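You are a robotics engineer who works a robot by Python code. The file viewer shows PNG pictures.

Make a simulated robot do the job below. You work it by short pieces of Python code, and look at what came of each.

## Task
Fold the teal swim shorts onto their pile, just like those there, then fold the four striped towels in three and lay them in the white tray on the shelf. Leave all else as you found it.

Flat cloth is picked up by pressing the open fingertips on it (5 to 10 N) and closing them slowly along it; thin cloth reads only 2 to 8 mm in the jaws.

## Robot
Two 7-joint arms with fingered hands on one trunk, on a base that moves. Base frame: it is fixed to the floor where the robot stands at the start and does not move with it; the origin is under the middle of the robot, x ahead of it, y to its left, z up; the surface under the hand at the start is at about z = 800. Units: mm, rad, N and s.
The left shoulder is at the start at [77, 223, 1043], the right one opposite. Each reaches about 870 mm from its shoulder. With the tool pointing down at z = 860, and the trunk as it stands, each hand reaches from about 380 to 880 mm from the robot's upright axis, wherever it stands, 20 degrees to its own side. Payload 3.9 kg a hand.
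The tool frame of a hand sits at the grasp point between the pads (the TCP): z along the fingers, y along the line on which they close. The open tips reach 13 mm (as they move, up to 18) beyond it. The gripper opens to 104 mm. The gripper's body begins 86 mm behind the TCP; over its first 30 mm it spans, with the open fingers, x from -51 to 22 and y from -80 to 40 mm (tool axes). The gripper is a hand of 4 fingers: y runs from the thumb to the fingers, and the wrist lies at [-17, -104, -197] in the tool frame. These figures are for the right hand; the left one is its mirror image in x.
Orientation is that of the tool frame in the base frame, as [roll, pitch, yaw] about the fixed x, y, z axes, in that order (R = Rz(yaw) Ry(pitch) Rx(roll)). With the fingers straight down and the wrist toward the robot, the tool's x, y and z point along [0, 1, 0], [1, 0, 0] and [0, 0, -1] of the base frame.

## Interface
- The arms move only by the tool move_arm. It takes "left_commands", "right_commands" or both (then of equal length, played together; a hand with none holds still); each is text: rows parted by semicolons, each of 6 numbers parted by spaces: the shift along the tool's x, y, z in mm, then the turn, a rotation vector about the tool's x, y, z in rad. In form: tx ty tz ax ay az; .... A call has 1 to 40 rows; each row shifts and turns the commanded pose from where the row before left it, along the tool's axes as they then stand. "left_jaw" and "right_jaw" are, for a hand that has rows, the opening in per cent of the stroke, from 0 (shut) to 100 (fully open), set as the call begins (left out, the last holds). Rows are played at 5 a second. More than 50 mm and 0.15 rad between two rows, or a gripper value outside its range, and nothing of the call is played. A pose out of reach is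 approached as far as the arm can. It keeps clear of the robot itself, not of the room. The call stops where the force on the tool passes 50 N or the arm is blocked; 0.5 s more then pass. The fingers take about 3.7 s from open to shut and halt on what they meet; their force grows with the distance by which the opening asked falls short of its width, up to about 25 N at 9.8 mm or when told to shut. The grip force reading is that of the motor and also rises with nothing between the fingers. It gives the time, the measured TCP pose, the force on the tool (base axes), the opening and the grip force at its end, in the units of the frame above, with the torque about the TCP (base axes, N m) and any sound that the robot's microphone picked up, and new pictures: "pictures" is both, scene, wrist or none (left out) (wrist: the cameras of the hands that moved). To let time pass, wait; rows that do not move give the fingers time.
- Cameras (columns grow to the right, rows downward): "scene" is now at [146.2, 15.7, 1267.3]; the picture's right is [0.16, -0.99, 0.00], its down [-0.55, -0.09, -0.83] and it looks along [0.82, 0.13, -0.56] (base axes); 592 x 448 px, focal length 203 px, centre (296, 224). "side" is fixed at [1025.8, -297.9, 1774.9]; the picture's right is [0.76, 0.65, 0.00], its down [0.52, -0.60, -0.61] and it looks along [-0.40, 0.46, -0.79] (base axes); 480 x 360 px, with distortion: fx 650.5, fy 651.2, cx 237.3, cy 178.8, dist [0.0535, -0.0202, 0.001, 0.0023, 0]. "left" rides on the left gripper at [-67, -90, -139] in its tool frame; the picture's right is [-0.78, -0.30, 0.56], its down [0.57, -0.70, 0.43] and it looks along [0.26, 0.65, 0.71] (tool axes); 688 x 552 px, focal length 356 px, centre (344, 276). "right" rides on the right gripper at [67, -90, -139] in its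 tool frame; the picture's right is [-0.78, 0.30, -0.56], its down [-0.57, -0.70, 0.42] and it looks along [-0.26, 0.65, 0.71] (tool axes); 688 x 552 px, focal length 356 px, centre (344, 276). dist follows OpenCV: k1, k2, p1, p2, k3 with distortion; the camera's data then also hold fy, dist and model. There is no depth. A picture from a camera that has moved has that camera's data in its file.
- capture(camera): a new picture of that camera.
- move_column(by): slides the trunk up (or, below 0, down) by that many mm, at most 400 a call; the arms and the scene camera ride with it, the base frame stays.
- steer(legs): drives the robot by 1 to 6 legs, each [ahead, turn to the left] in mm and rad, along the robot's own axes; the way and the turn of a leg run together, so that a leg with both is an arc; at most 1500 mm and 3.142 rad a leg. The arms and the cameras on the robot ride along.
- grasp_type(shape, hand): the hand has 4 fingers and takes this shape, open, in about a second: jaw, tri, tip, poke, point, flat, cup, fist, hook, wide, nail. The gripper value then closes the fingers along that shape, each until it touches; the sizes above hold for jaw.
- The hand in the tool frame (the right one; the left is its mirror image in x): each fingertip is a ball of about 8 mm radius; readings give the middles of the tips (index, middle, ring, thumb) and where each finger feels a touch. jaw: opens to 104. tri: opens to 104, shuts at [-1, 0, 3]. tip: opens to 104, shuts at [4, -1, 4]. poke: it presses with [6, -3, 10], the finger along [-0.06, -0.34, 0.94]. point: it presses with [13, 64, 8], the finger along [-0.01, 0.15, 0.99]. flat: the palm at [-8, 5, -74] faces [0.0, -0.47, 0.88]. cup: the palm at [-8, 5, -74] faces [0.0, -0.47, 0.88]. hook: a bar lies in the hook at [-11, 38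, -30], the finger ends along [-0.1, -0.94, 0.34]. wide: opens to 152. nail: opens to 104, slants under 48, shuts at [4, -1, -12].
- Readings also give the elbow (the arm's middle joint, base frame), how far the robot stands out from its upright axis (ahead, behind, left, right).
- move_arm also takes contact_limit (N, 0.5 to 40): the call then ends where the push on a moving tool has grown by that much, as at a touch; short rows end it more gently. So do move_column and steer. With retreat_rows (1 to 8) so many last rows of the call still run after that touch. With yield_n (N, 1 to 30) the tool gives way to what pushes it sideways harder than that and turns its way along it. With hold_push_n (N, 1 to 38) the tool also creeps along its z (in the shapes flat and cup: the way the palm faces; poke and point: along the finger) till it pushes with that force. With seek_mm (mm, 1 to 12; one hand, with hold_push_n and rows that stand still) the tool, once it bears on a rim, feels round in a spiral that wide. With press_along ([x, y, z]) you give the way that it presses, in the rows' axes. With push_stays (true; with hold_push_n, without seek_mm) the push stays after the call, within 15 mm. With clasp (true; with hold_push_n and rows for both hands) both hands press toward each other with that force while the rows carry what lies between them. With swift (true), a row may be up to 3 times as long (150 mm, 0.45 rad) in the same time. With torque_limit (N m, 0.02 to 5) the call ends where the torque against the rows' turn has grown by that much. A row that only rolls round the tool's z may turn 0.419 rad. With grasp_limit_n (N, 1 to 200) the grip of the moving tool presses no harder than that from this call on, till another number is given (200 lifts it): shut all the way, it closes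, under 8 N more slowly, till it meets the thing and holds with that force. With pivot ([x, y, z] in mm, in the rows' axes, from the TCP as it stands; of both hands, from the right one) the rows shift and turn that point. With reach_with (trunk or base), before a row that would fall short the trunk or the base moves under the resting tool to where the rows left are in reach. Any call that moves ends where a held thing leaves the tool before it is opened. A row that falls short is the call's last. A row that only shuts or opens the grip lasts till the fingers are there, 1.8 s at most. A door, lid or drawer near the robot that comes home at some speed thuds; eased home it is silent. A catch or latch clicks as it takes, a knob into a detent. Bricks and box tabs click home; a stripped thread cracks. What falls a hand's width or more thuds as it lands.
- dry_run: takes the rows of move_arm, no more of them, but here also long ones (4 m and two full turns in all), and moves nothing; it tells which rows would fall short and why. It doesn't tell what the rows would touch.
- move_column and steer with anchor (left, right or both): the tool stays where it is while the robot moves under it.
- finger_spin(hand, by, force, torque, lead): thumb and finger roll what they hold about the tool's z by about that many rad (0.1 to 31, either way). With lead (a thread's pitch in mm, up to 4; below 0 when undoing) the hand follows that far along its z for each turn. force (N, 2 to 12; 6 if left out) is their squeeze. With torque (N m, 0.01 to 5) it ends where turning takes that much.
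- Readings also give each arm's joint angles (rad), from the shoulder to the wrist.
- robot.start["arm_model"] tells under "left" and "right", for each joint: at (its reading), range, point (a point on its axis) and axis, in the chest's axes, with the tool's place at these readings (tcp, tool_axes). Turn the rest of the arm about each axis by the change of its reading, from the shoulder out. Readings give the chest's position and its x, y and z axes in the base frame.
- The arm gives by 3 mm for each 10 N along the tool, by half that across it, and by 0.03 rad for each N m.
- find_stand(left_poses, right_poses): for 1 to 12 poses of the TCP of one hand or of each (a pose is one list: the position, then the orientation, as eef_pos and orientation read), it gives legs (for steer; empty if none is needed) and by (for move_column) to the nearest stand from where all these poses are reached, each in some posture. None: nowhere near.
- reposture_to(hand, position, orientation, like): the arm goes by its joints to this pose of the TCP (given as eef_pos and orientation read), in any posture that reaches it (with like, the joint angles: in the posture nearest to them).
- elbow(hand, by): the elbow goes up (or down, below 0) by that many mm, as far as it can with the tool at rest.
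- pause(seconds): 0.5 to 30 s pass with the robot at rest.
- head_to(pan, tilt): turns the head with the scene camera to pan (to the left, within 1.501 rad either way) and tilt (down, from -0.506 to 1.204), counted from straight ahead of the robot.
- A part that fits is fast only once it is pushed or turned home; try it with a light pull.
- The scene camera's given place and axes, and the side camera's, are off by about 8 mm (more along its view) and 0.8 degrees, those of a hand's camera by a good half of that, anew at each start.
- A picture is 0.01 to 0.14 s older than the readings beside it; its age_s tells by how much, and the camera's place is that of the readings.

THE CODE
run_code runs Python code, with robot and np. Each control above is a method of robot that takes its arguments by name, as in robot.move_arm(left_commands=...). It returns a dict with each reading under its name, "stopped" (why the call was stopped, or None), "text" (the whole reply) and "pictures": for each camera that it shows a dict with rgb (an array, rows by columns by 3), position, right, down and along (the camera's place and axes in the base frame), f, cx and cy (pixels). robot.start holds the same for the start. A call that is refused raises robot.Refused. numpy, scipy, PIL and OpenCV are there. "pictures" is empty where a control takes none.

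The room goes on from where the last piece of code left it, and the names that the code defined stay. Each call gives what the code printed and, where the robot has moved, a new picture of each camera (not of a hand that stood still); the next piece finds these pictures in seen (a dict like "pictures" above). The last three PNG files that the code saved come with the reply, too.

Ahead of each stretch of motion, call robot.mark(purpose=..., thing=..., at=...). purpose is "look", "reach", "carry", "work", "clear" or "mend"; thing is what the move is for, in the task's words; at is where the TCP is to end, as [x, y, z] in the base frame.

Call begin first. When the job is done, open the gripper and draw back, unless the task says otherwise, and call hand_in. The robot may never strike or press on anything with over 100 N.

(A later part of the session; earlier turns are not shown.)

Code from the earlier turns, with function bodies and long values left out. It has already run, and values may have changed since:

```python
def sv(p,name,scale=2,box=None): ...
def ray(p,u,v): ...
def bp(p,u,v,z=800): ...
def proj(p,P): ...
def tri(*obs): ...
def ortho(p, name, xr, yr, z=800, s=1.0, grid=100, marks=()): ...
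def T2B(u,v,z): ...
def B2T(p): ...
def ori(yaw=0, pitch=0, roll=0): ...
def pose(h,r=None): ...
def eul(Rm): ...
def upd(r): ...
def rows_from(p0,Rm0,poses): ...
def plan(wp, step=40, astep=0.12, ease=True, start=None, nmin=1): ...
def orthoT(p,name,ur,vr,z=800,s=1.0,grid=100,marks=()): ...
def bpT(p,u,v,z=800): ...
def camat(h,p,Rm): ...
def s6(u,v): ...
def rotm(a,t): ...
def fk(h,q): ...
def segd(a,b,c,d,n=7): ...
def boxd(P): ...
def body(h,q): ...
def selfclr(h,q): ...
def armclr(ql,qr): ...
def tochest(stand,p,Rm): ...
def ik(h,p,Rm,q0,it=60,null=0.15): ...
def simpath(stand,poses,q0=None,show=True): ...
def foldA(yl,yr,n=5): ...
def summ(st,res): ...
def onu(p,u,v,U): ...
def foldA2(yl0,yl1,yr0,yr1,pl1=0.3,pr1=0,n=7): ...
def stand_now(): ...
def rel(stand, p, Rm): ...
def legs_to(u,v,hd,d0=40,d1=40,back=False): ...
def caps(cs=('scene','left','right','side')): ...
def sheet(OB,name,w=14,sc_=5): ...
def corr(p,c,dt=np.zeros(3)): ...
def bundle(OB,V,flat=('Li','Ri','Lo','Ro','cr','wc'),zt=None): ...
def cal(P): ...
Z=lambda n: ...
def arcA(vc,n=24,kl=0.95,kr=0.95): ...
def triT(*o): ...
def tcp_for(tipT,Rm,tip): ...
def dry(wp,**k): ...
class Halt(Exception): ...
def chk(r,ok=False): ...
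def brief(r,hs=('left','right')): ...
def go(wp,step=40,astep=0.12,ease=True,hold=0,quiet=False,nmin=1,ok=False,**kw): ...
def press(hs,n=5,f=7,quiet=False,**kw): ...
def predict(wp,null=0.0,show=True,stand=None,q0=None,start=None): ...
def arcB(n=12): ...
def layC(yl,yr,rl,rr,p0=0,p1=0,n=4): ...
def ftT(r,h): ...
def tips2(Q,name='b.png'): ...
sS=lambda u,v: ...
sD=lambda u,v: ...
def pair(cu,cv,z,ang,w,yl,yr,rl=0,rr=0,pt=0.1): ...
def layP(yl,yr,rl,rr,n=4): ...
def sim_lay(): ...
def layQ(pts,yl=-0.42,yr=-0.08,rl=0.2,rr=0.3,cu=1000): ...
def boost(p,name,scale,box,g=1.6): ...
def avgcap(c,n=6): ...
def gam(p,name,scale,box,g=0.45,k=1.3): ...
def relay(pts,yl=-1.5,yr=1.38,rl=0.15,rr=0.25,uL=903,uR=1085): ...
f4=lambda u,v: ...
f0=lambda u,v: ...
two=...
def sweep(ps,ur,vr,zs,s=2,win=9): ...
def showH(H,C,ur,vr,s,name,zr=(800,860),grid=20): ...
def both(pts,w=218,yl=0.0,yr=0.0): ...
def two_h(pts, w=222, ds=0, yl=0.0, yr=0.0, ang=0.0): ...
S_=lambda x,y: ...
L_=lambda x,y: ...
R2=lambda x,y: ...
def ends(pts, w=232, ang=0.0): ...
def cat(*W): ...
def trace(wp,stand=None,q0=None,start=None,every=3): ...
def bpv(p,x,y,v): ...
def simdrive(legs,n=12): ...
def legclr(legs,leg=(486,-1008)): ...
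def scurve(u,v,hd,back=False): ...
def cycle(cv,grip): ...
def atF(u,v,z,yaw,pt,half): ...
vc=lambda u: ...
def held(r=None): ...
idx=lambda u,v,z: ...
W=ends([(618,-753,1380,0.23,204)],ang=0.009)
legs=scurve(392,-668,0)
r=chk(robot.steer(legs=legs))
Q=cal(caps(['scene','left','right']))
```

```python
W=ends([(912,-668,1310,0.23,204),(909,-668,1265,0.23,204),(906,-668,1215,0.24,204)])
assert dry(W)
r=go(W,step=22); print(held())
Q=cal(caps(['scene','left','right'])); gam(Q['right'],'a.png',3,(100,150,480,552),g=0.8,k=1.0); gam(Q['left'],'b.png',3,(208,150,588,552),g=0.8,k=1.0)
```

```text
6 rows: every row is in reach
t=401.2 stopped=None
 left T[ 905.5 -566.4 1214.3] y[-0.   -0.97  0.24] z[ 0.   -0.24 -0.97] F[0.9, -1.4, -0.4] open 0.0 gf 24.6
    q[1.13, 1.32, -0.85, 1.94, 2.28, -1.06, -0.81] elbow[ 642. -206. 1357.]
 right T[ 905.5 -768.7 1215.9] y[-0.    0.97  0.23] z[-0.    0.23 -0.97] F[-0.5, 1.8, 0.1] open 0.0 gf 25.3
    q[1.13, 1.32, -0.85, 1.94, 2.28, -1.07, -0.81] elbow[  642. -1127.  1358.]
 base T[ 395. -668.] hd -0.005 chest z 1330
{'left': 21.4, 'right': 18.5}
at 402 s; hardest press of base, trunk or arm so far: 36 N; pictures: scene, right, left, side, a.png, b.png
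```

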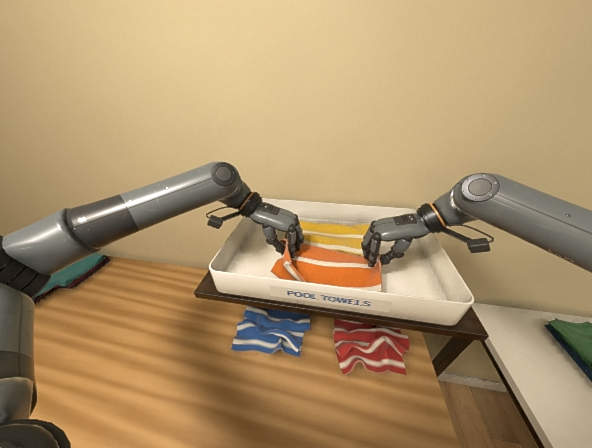

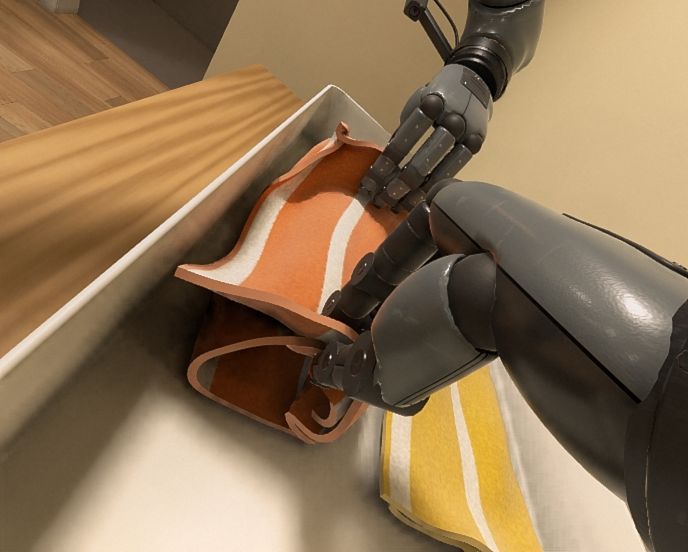

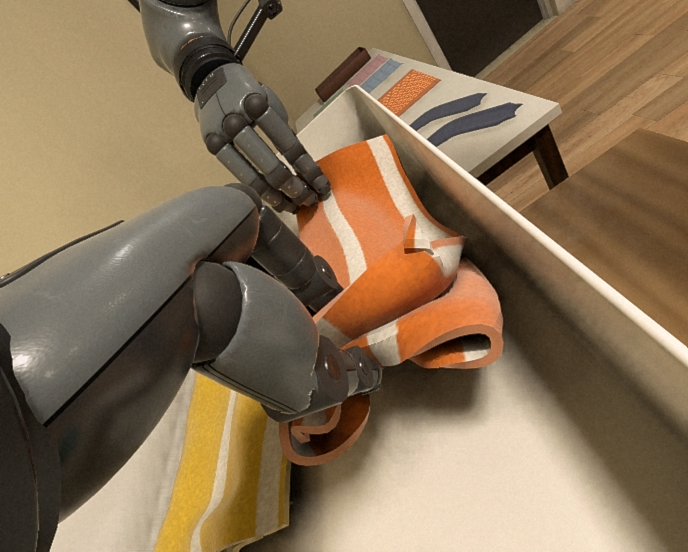

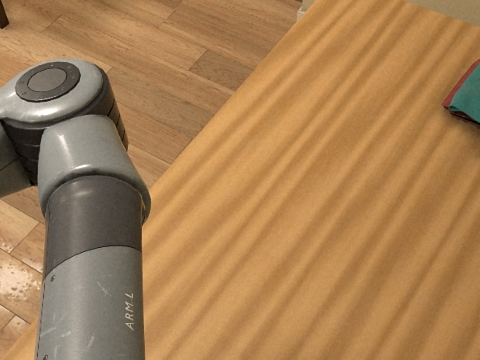

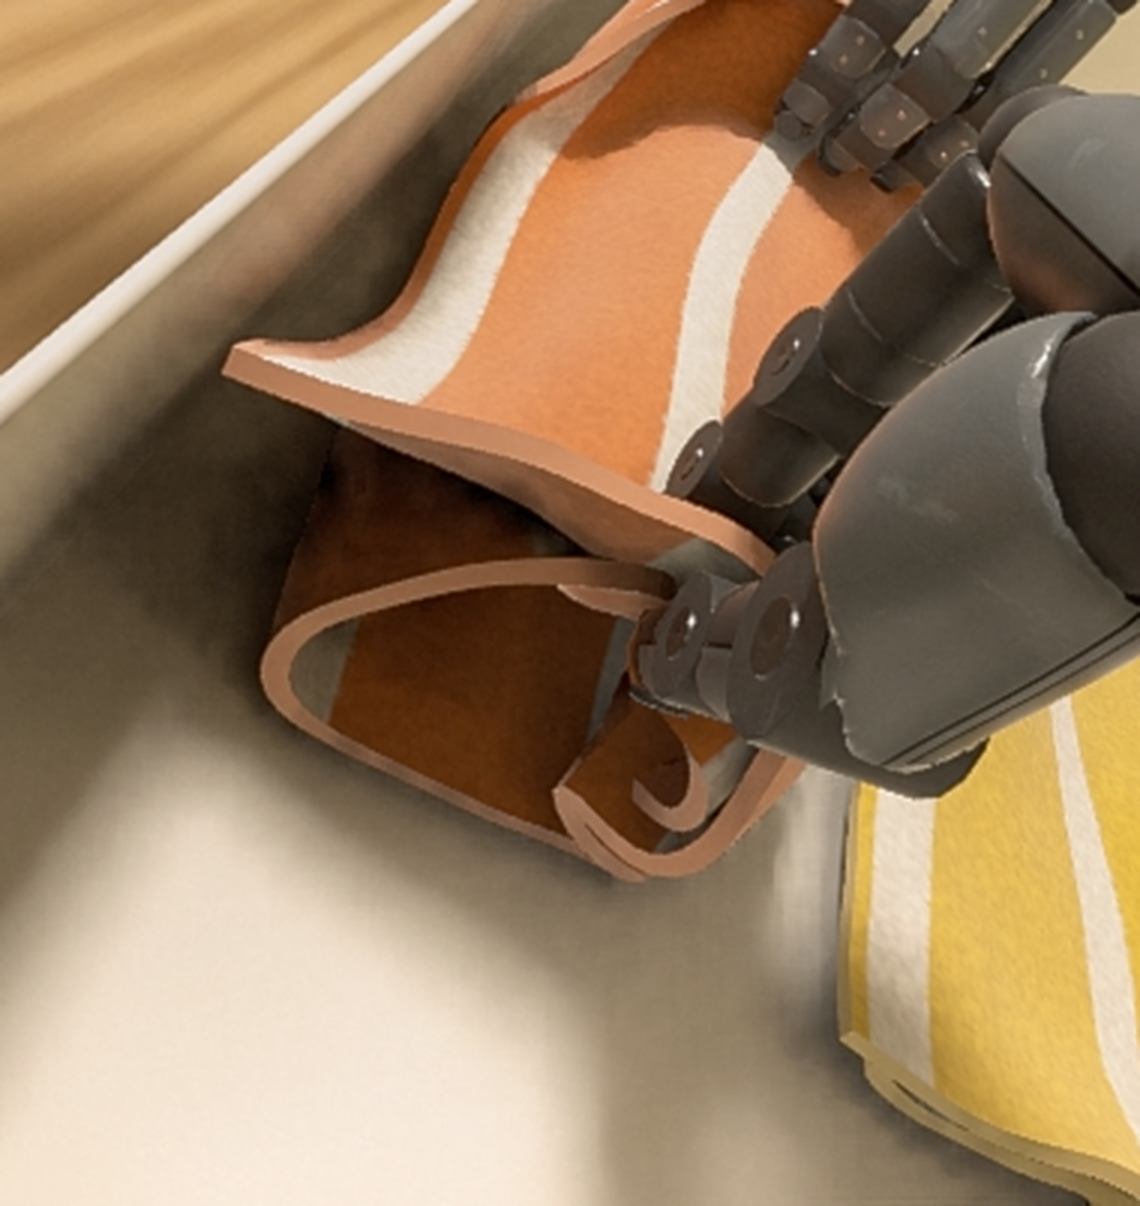

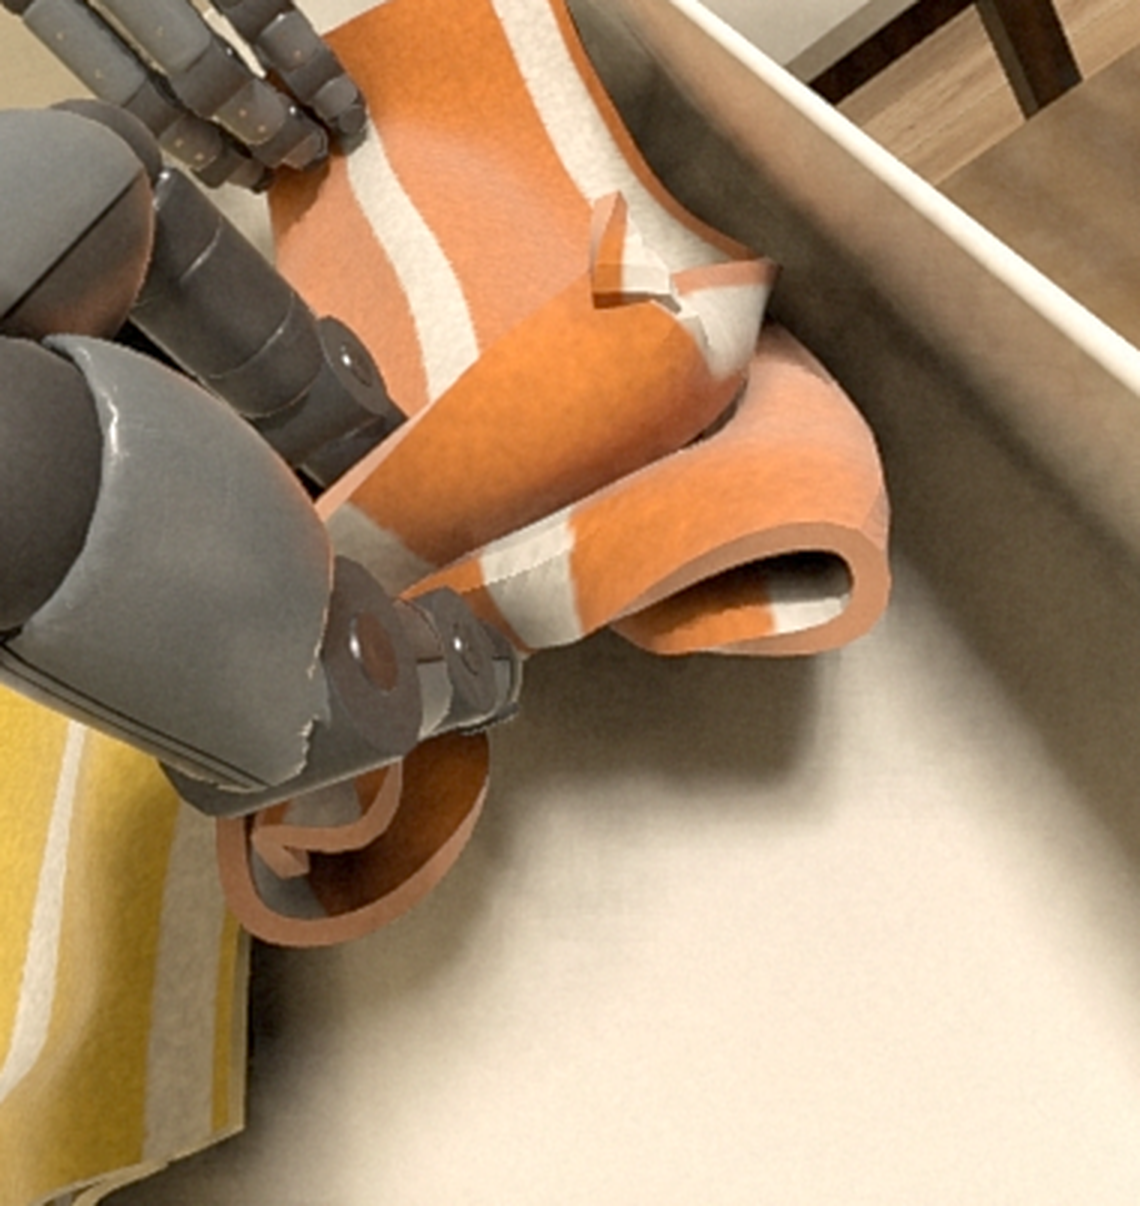

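```python
p=Q['right']; f=lambda x,y:(100+x/3,150+y/3)
for n,(x,y),z in [('near',(275,680),1160),('nearbot',(320,735),1150),('mid',(480,810),1150),('A',(637,878),1150),('B',(560,795),1168),('C',(690,868),1162),('wall',(790,780),1185)]:
    a=bpT(p,*f(x,y),z); print(n,np.round(a), np.round(bpv(p,*f(x,y),-790)))
gam(Q['right'],'a.png',9,(260,340,400,460),g=0.6,k=1.3)
```

```text
near [ 860. -790. 1160.] [ 860. -790. 1160.]
nearbot [ 872. -789. 1150.] [ 872. -790. 1152.]
mid [ 904. -787. 1150.] [ 903. -790. 1155.]
A [ 939. -784. 1150.] [ 933. -790. 1161.]
B [ 911. -788. 1168.] [ 909. -790. 1171.]
C [ 943. -784. 1162.] [ 937. -790. 1172.]
wall [ 947. -773. 1185.] [ 932. -790. 1206.]
at 402 s; hardest press of base, trunk or arm so far: 36 N; pictures: a.png
```

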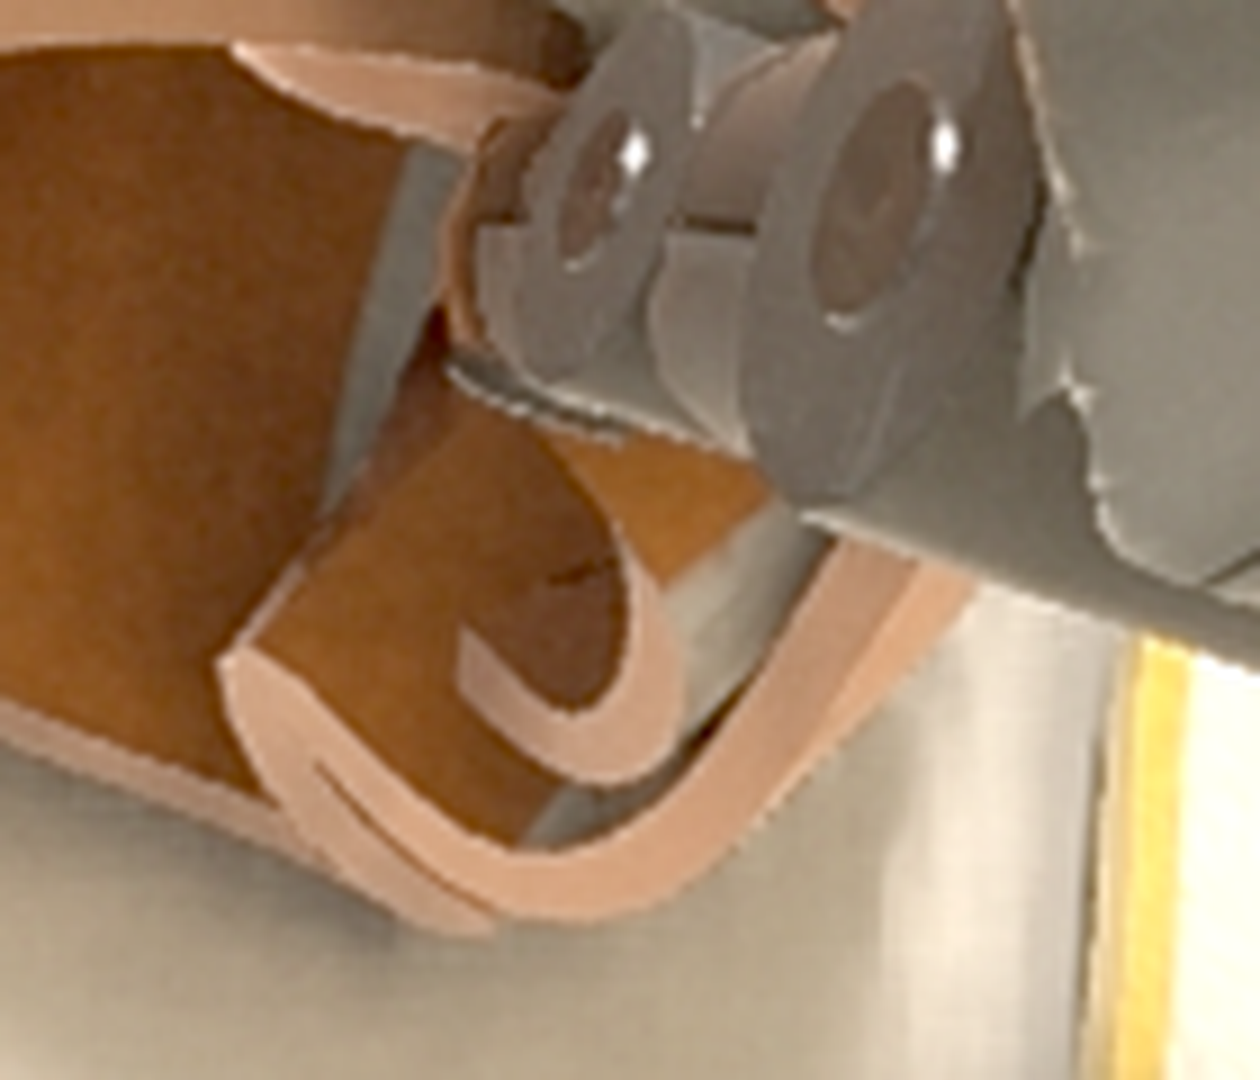

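```python
def ends2(pts):
    # (uL,vL,zL,pL, uR,vR,zR,pR)
    return {'left':[(T2B(*p[:3]),ori(-np.pi/2,p[3])) for p in pts],'right':[(T2B(*p[4:7]),ori(np.pi/2,p[7])) for p in pts]}
robot.mark(purpose='mend',thing='orange striped towel',at=T2B(905,-748,1292).round().tolist())
W=ends2([(905,-566,1208,0.3,905,-763,1258,0.18),(905,-566,1196,0.38,905,-745,1292,0.1)])
predict(W); assert dry(W)
r=go(W,step=18); print(held())
Q=cal(caps(['scene','left','right'])); gam(Q['right'],'a.png',3,(100,150,480,552),g=0.7,k=1.1); gam(Q['left'],'b.png',3,(208,150,588,552),g=0.8,k=1.0)
```

```text
{'err': 0.0, 'elbz': 1341.11, 'self': 177.97, 'arms': 132.42, 'lim': 0.46, 'q4': 1.96, 'shelf': 13.0, 'wall': 202.58} {'left': ([0.99, 1.35, -0.8, 1.94, 2.4, -0.99, -0.97], [631.0, -199.0, 1341.0]), 'right': ([1.37, 1.23, -0.87, 1.9, 2.21, -1.23, -0.57], [673.0, -1103.0, 1392.0])}
4 rows: every row is in reach
t=403.5 stopped=None
 left T[ 905.8 -565.3 1196.7] y[ 0.01 -0.93  0.37] z[ 0.   -0.37 -0.93] F[0.9, -2.2, 1.0] open 0.0 gf 25.2
    q[1.0, 1.33, -0.8, 1.92, 2.39, -0.99, -0.96] elbow[ 630. -198. 1339.]
 right T[ 905.4 -745.3 1291.7] y[0.01 0.99 0.1 ] z[ 0.    0.1  -0.99] F[-0.5, 2.2, -1.2] open 0.0 gf 25.0
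    q[1.37, 1.24, -0.88, 1.89, 2.22, -1.23, -0.58] elbow[  669. -1101.  1393.]
 base T[ 395. -668.] hd -0.005 chest z 1330
{'left': 22.1, 'right': 18.5}
at 404 s; hardest press of base, trunk or arm so far: 36 N; pictures: scene, right, left, side, a.png, b.png
```

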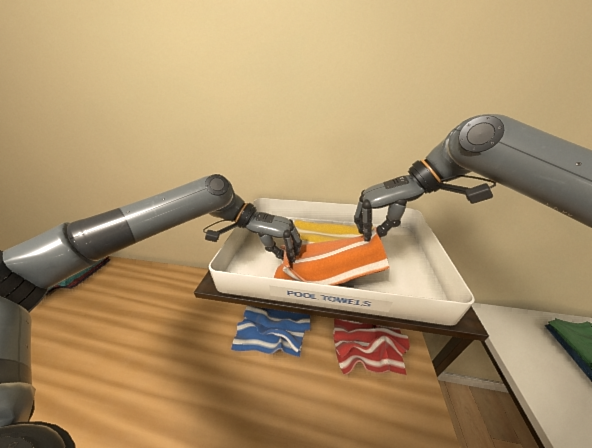

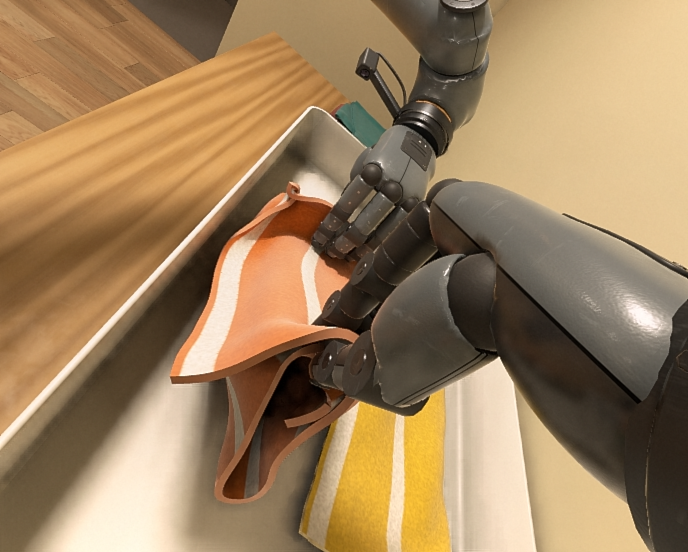

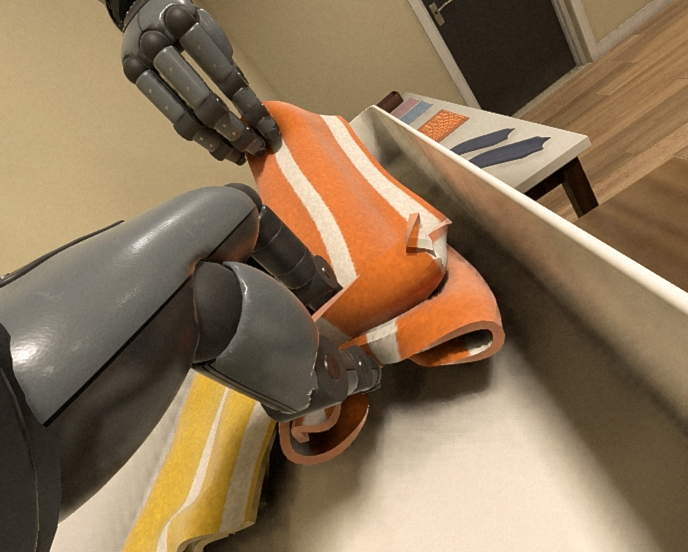

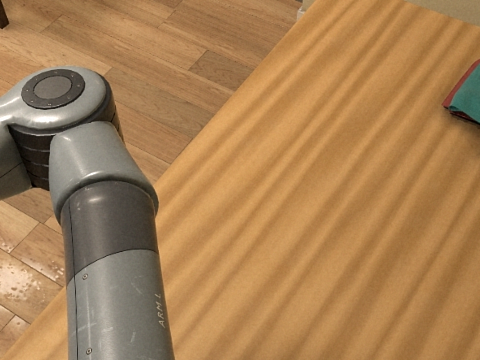

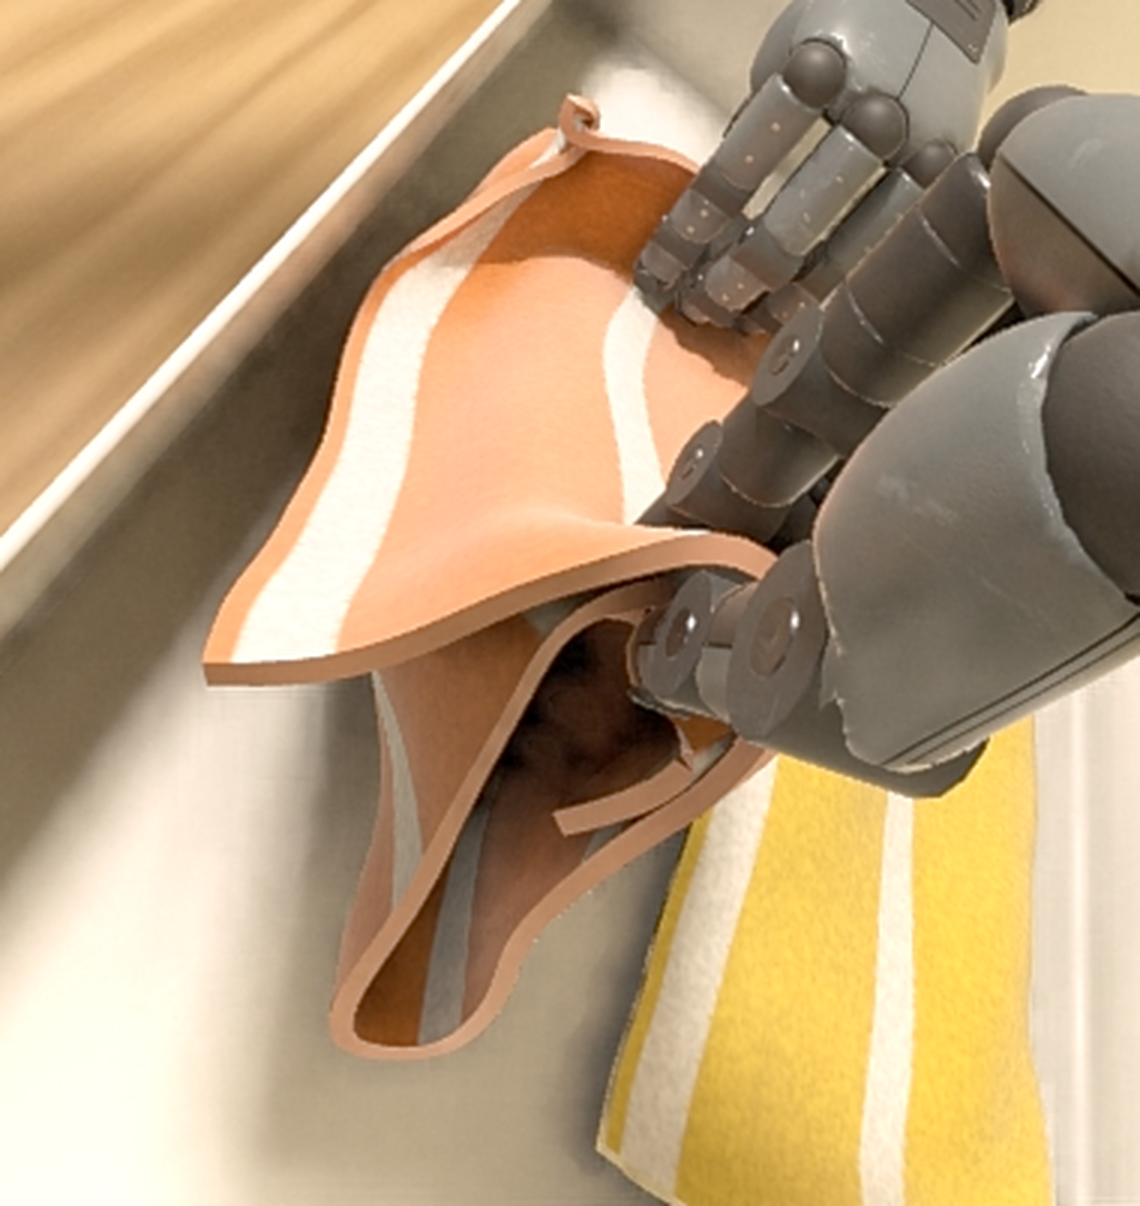

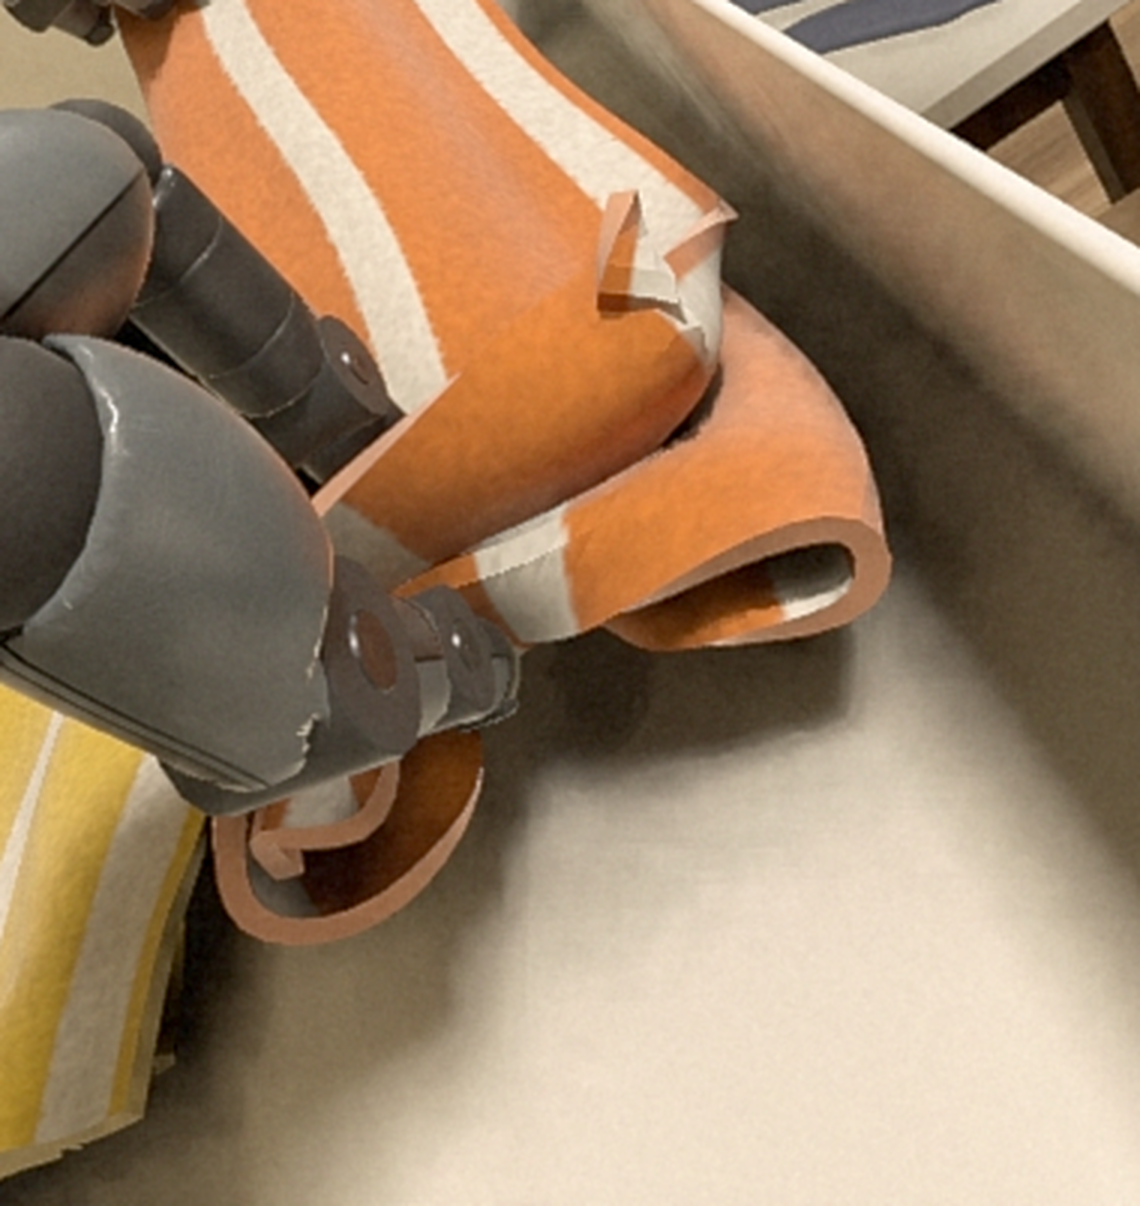

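```python
W=ends2([(903,-566,1180,0.38,905,-746,1272,0.1),(903,-566,1178,0.36,922,-752,1255,0.12),(903,-566,1178,0.33,938,-759,1232,0.16)])
predict(W); assert dry(W)
r=go(W,step=12); print(held())
Q=cal(caps(['scene','left','right'])); gam(Q['right'],'a.png',3,(100,150,480,552),g=0.7,k=1.1); gam(Q['left'],'b.png',3,(208,150,588,552),g=0.8,k=1.0)
```

```text
{'err': 0.0, 'elbz': 1335.57, 'self': 179.13, 'arms': 131.71, 'lim': 0.47, 'q4': 1.96, 'shelf': -5.0, 'wall': 170.24} {'left': ([1.0, 1.34, -0.83, 1.96, 2.34, -0.98, -0.94], [634.0, -200.0, 1340.0]), 'right': ([1.26, 1.2, -0.91, 1.81, 2.2, -1.16, -0.74], [676.0, -1104.0, 1364.0])}
2 rows: every row is in reach
t=406.4 stopped=None
 left T[ 902.9 -566.2 1177.8] y[ 0.   -0.95  0.33] z[-0.   -0.33 -0.95] F[1.1, -1.7, 1.1] open 0.0 gf 25.5
    q[1.0, 1.32, -0.83, 1.95, 2.33, -0.98, -0.93] elbow[ 633. -200. 1336.]
 right T[ 937.8 -759.3 1231.5] y[-0.    0.99  0.16] z[-0.    0.16 -0.99] F[-0.7, 1.8, -0.9] open 0.0 gf 25.8
    q[1.24, 1.19, -0.89, 1.8, 2.19, -1.18, -0.75] elbow[  674. -1101.  1360.]
 base T[ 395. -668.] hd -0.005 chest z 1330
{'left': 22.1, 'right': 18.5}
at 407 s; hardest press of base, trunk or arm so far: 36 N; pictures: scene, right, left, side, a.png, b.png
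```

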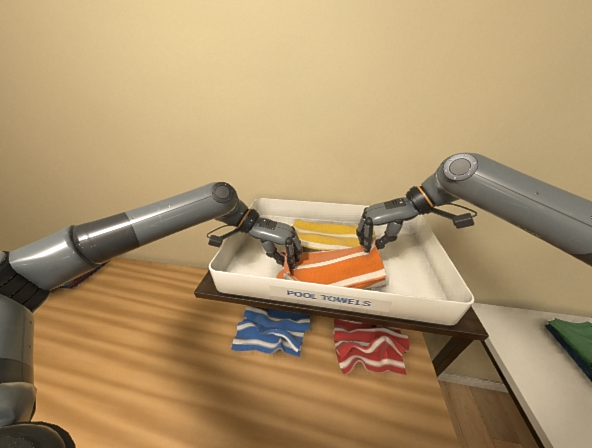

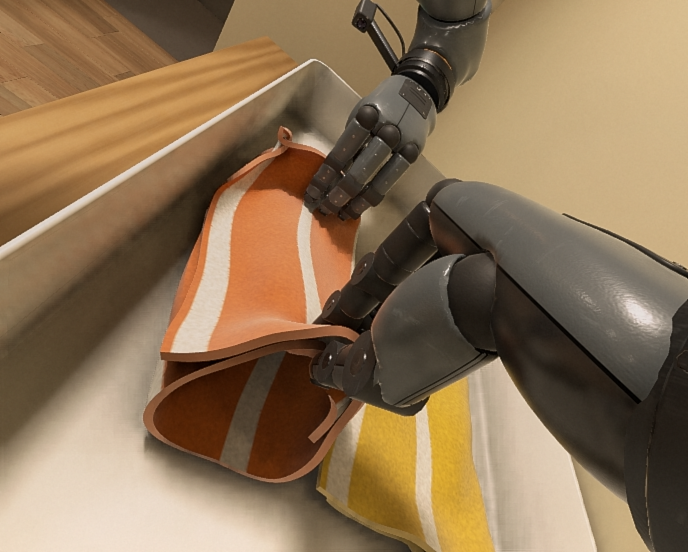

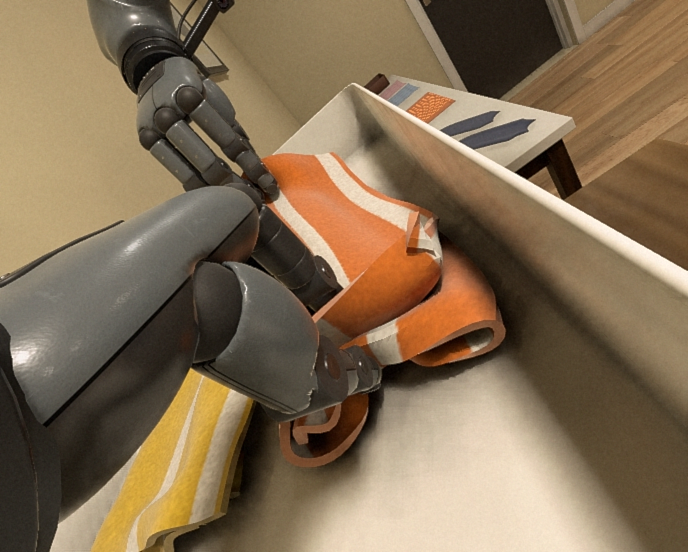

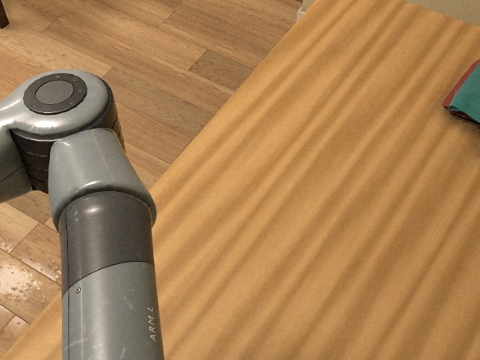

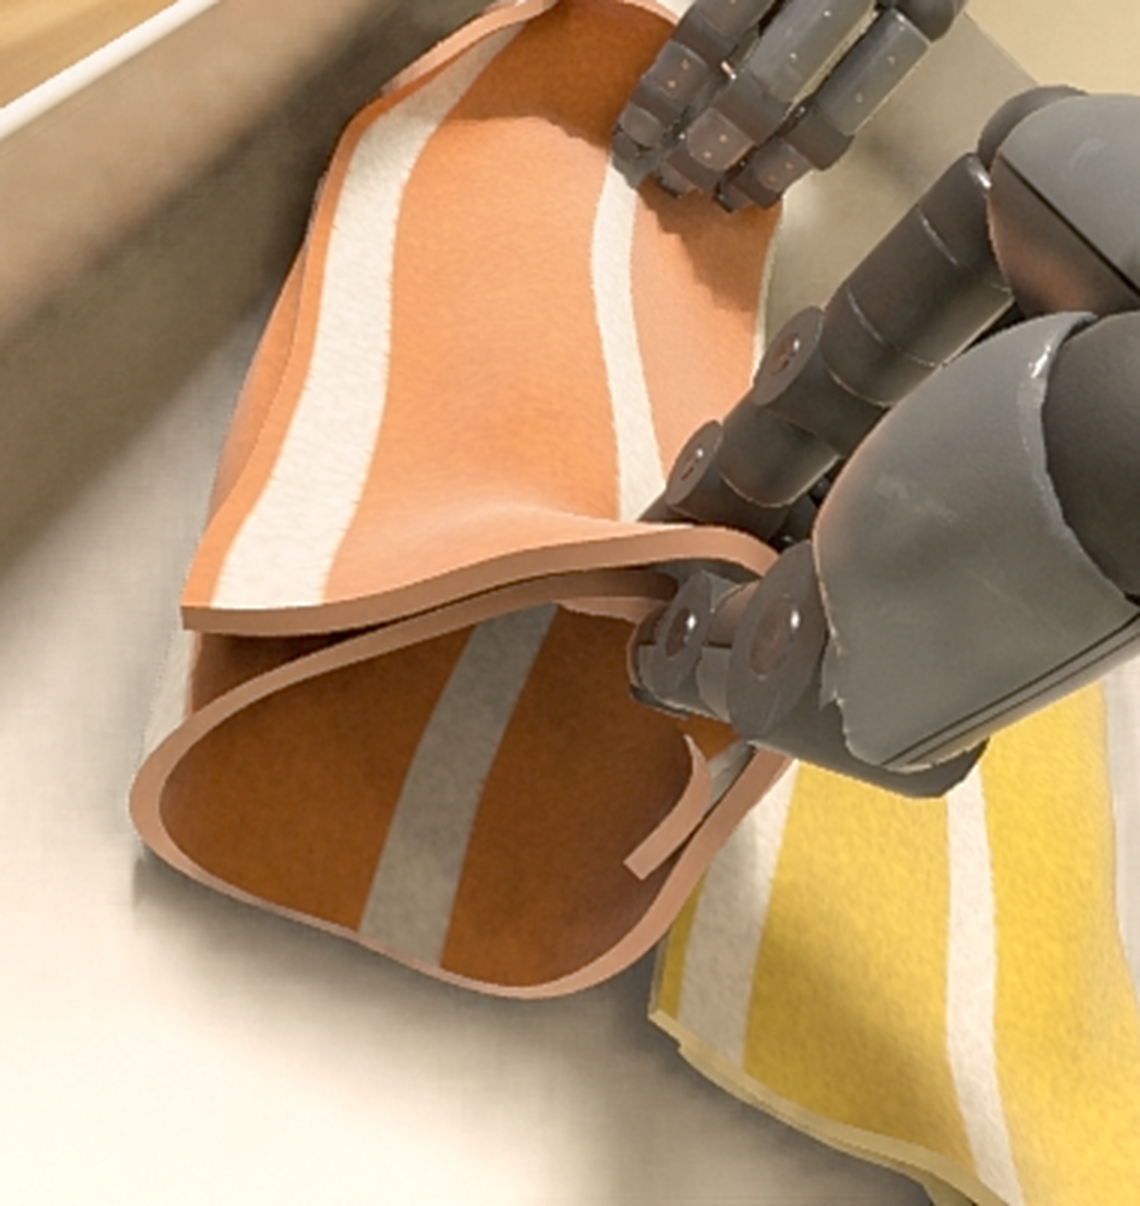

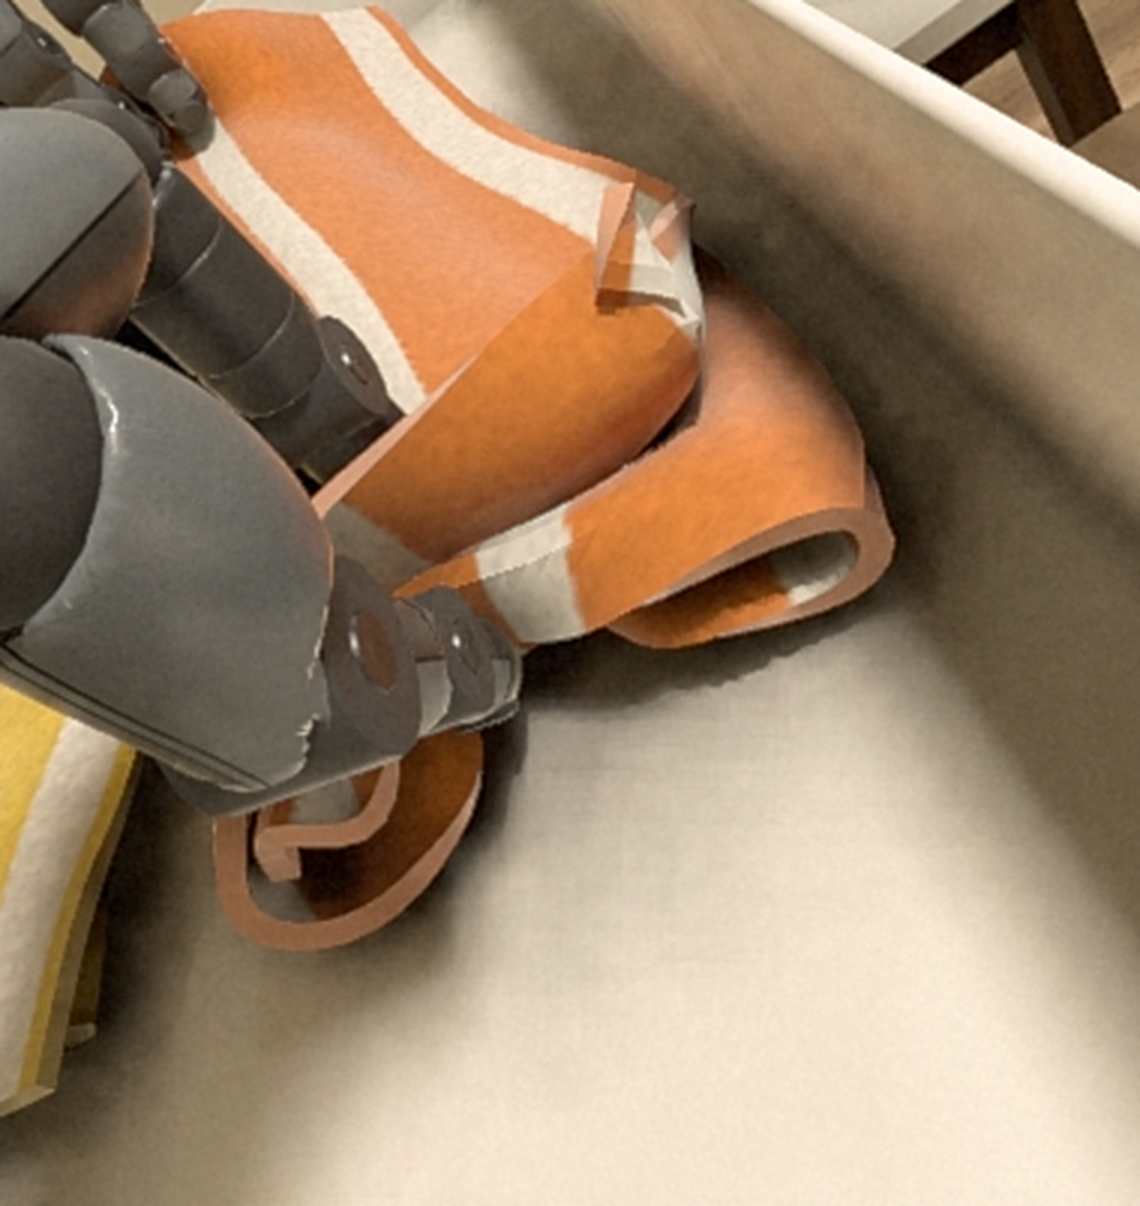

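```python
p=Q['right']
print(np.round(bpT(p,*f(400,945),1151)),np.round(bpT(p,*f(150,800),1165)),np.round(bpT(p,*f(540,990),1153)),np.round(bpT(p,*f(652,1015),1166)))
W=ends2([(903,-566,1178,0.3,925,-764,1205,0.2),(902,-566,1175,0.27,906,-769,1177,0.25)])
assert dry(W)
r=go(W,step=12); print(held())
Q=cal(caps(['scene','left','right'])); gam(Q['right'],'a.png',3,(100,150,480,552),g=0.7,k=1.1); gam(Q['left'],'b.png',3,(208,150,588,552),g=0.8,k=1.0)
```

```text
[ 938. -802. 1151.] [ 887. -805. 1165.] [ 966. -799. 1153.] [ 983. -799. 1166.]
2 rows: every row is in reach
t=408.6 stopped=None
 left T[ 902.2 -565.9 1176.2] y[-0.   -0.96  0.27] z[ 0.   -0.27 -0.96] F[0.8, -0.8, 1.4] open 0.0 gf 25.0
    q[1.05, 1.32, -0.88, 1.96, 2.28, -0.99, -0.89] elbow[ 637. -202. 1344.]
 right T[ 905.5 -769.1 1177.4] y[0.01 0.97 0.24] z[-0.    0.24 -0.97] F[-0.2, 1.6, 0.2] open 0.0 gf 24.9
    q[1.07, 1.31, -0.88, 1.95, 2.25, -1.01, -0.85] elbow[  640. -1129.  1344.]
 base T[ 395. -668.] hd -0.005 chest z 1330
{'left': 21.6, 'right': 18.5}
at 409 s; hardest press of base, trunk or arm so far: 36 N; pictures: scene, right, left, side, a.png, b.png
```

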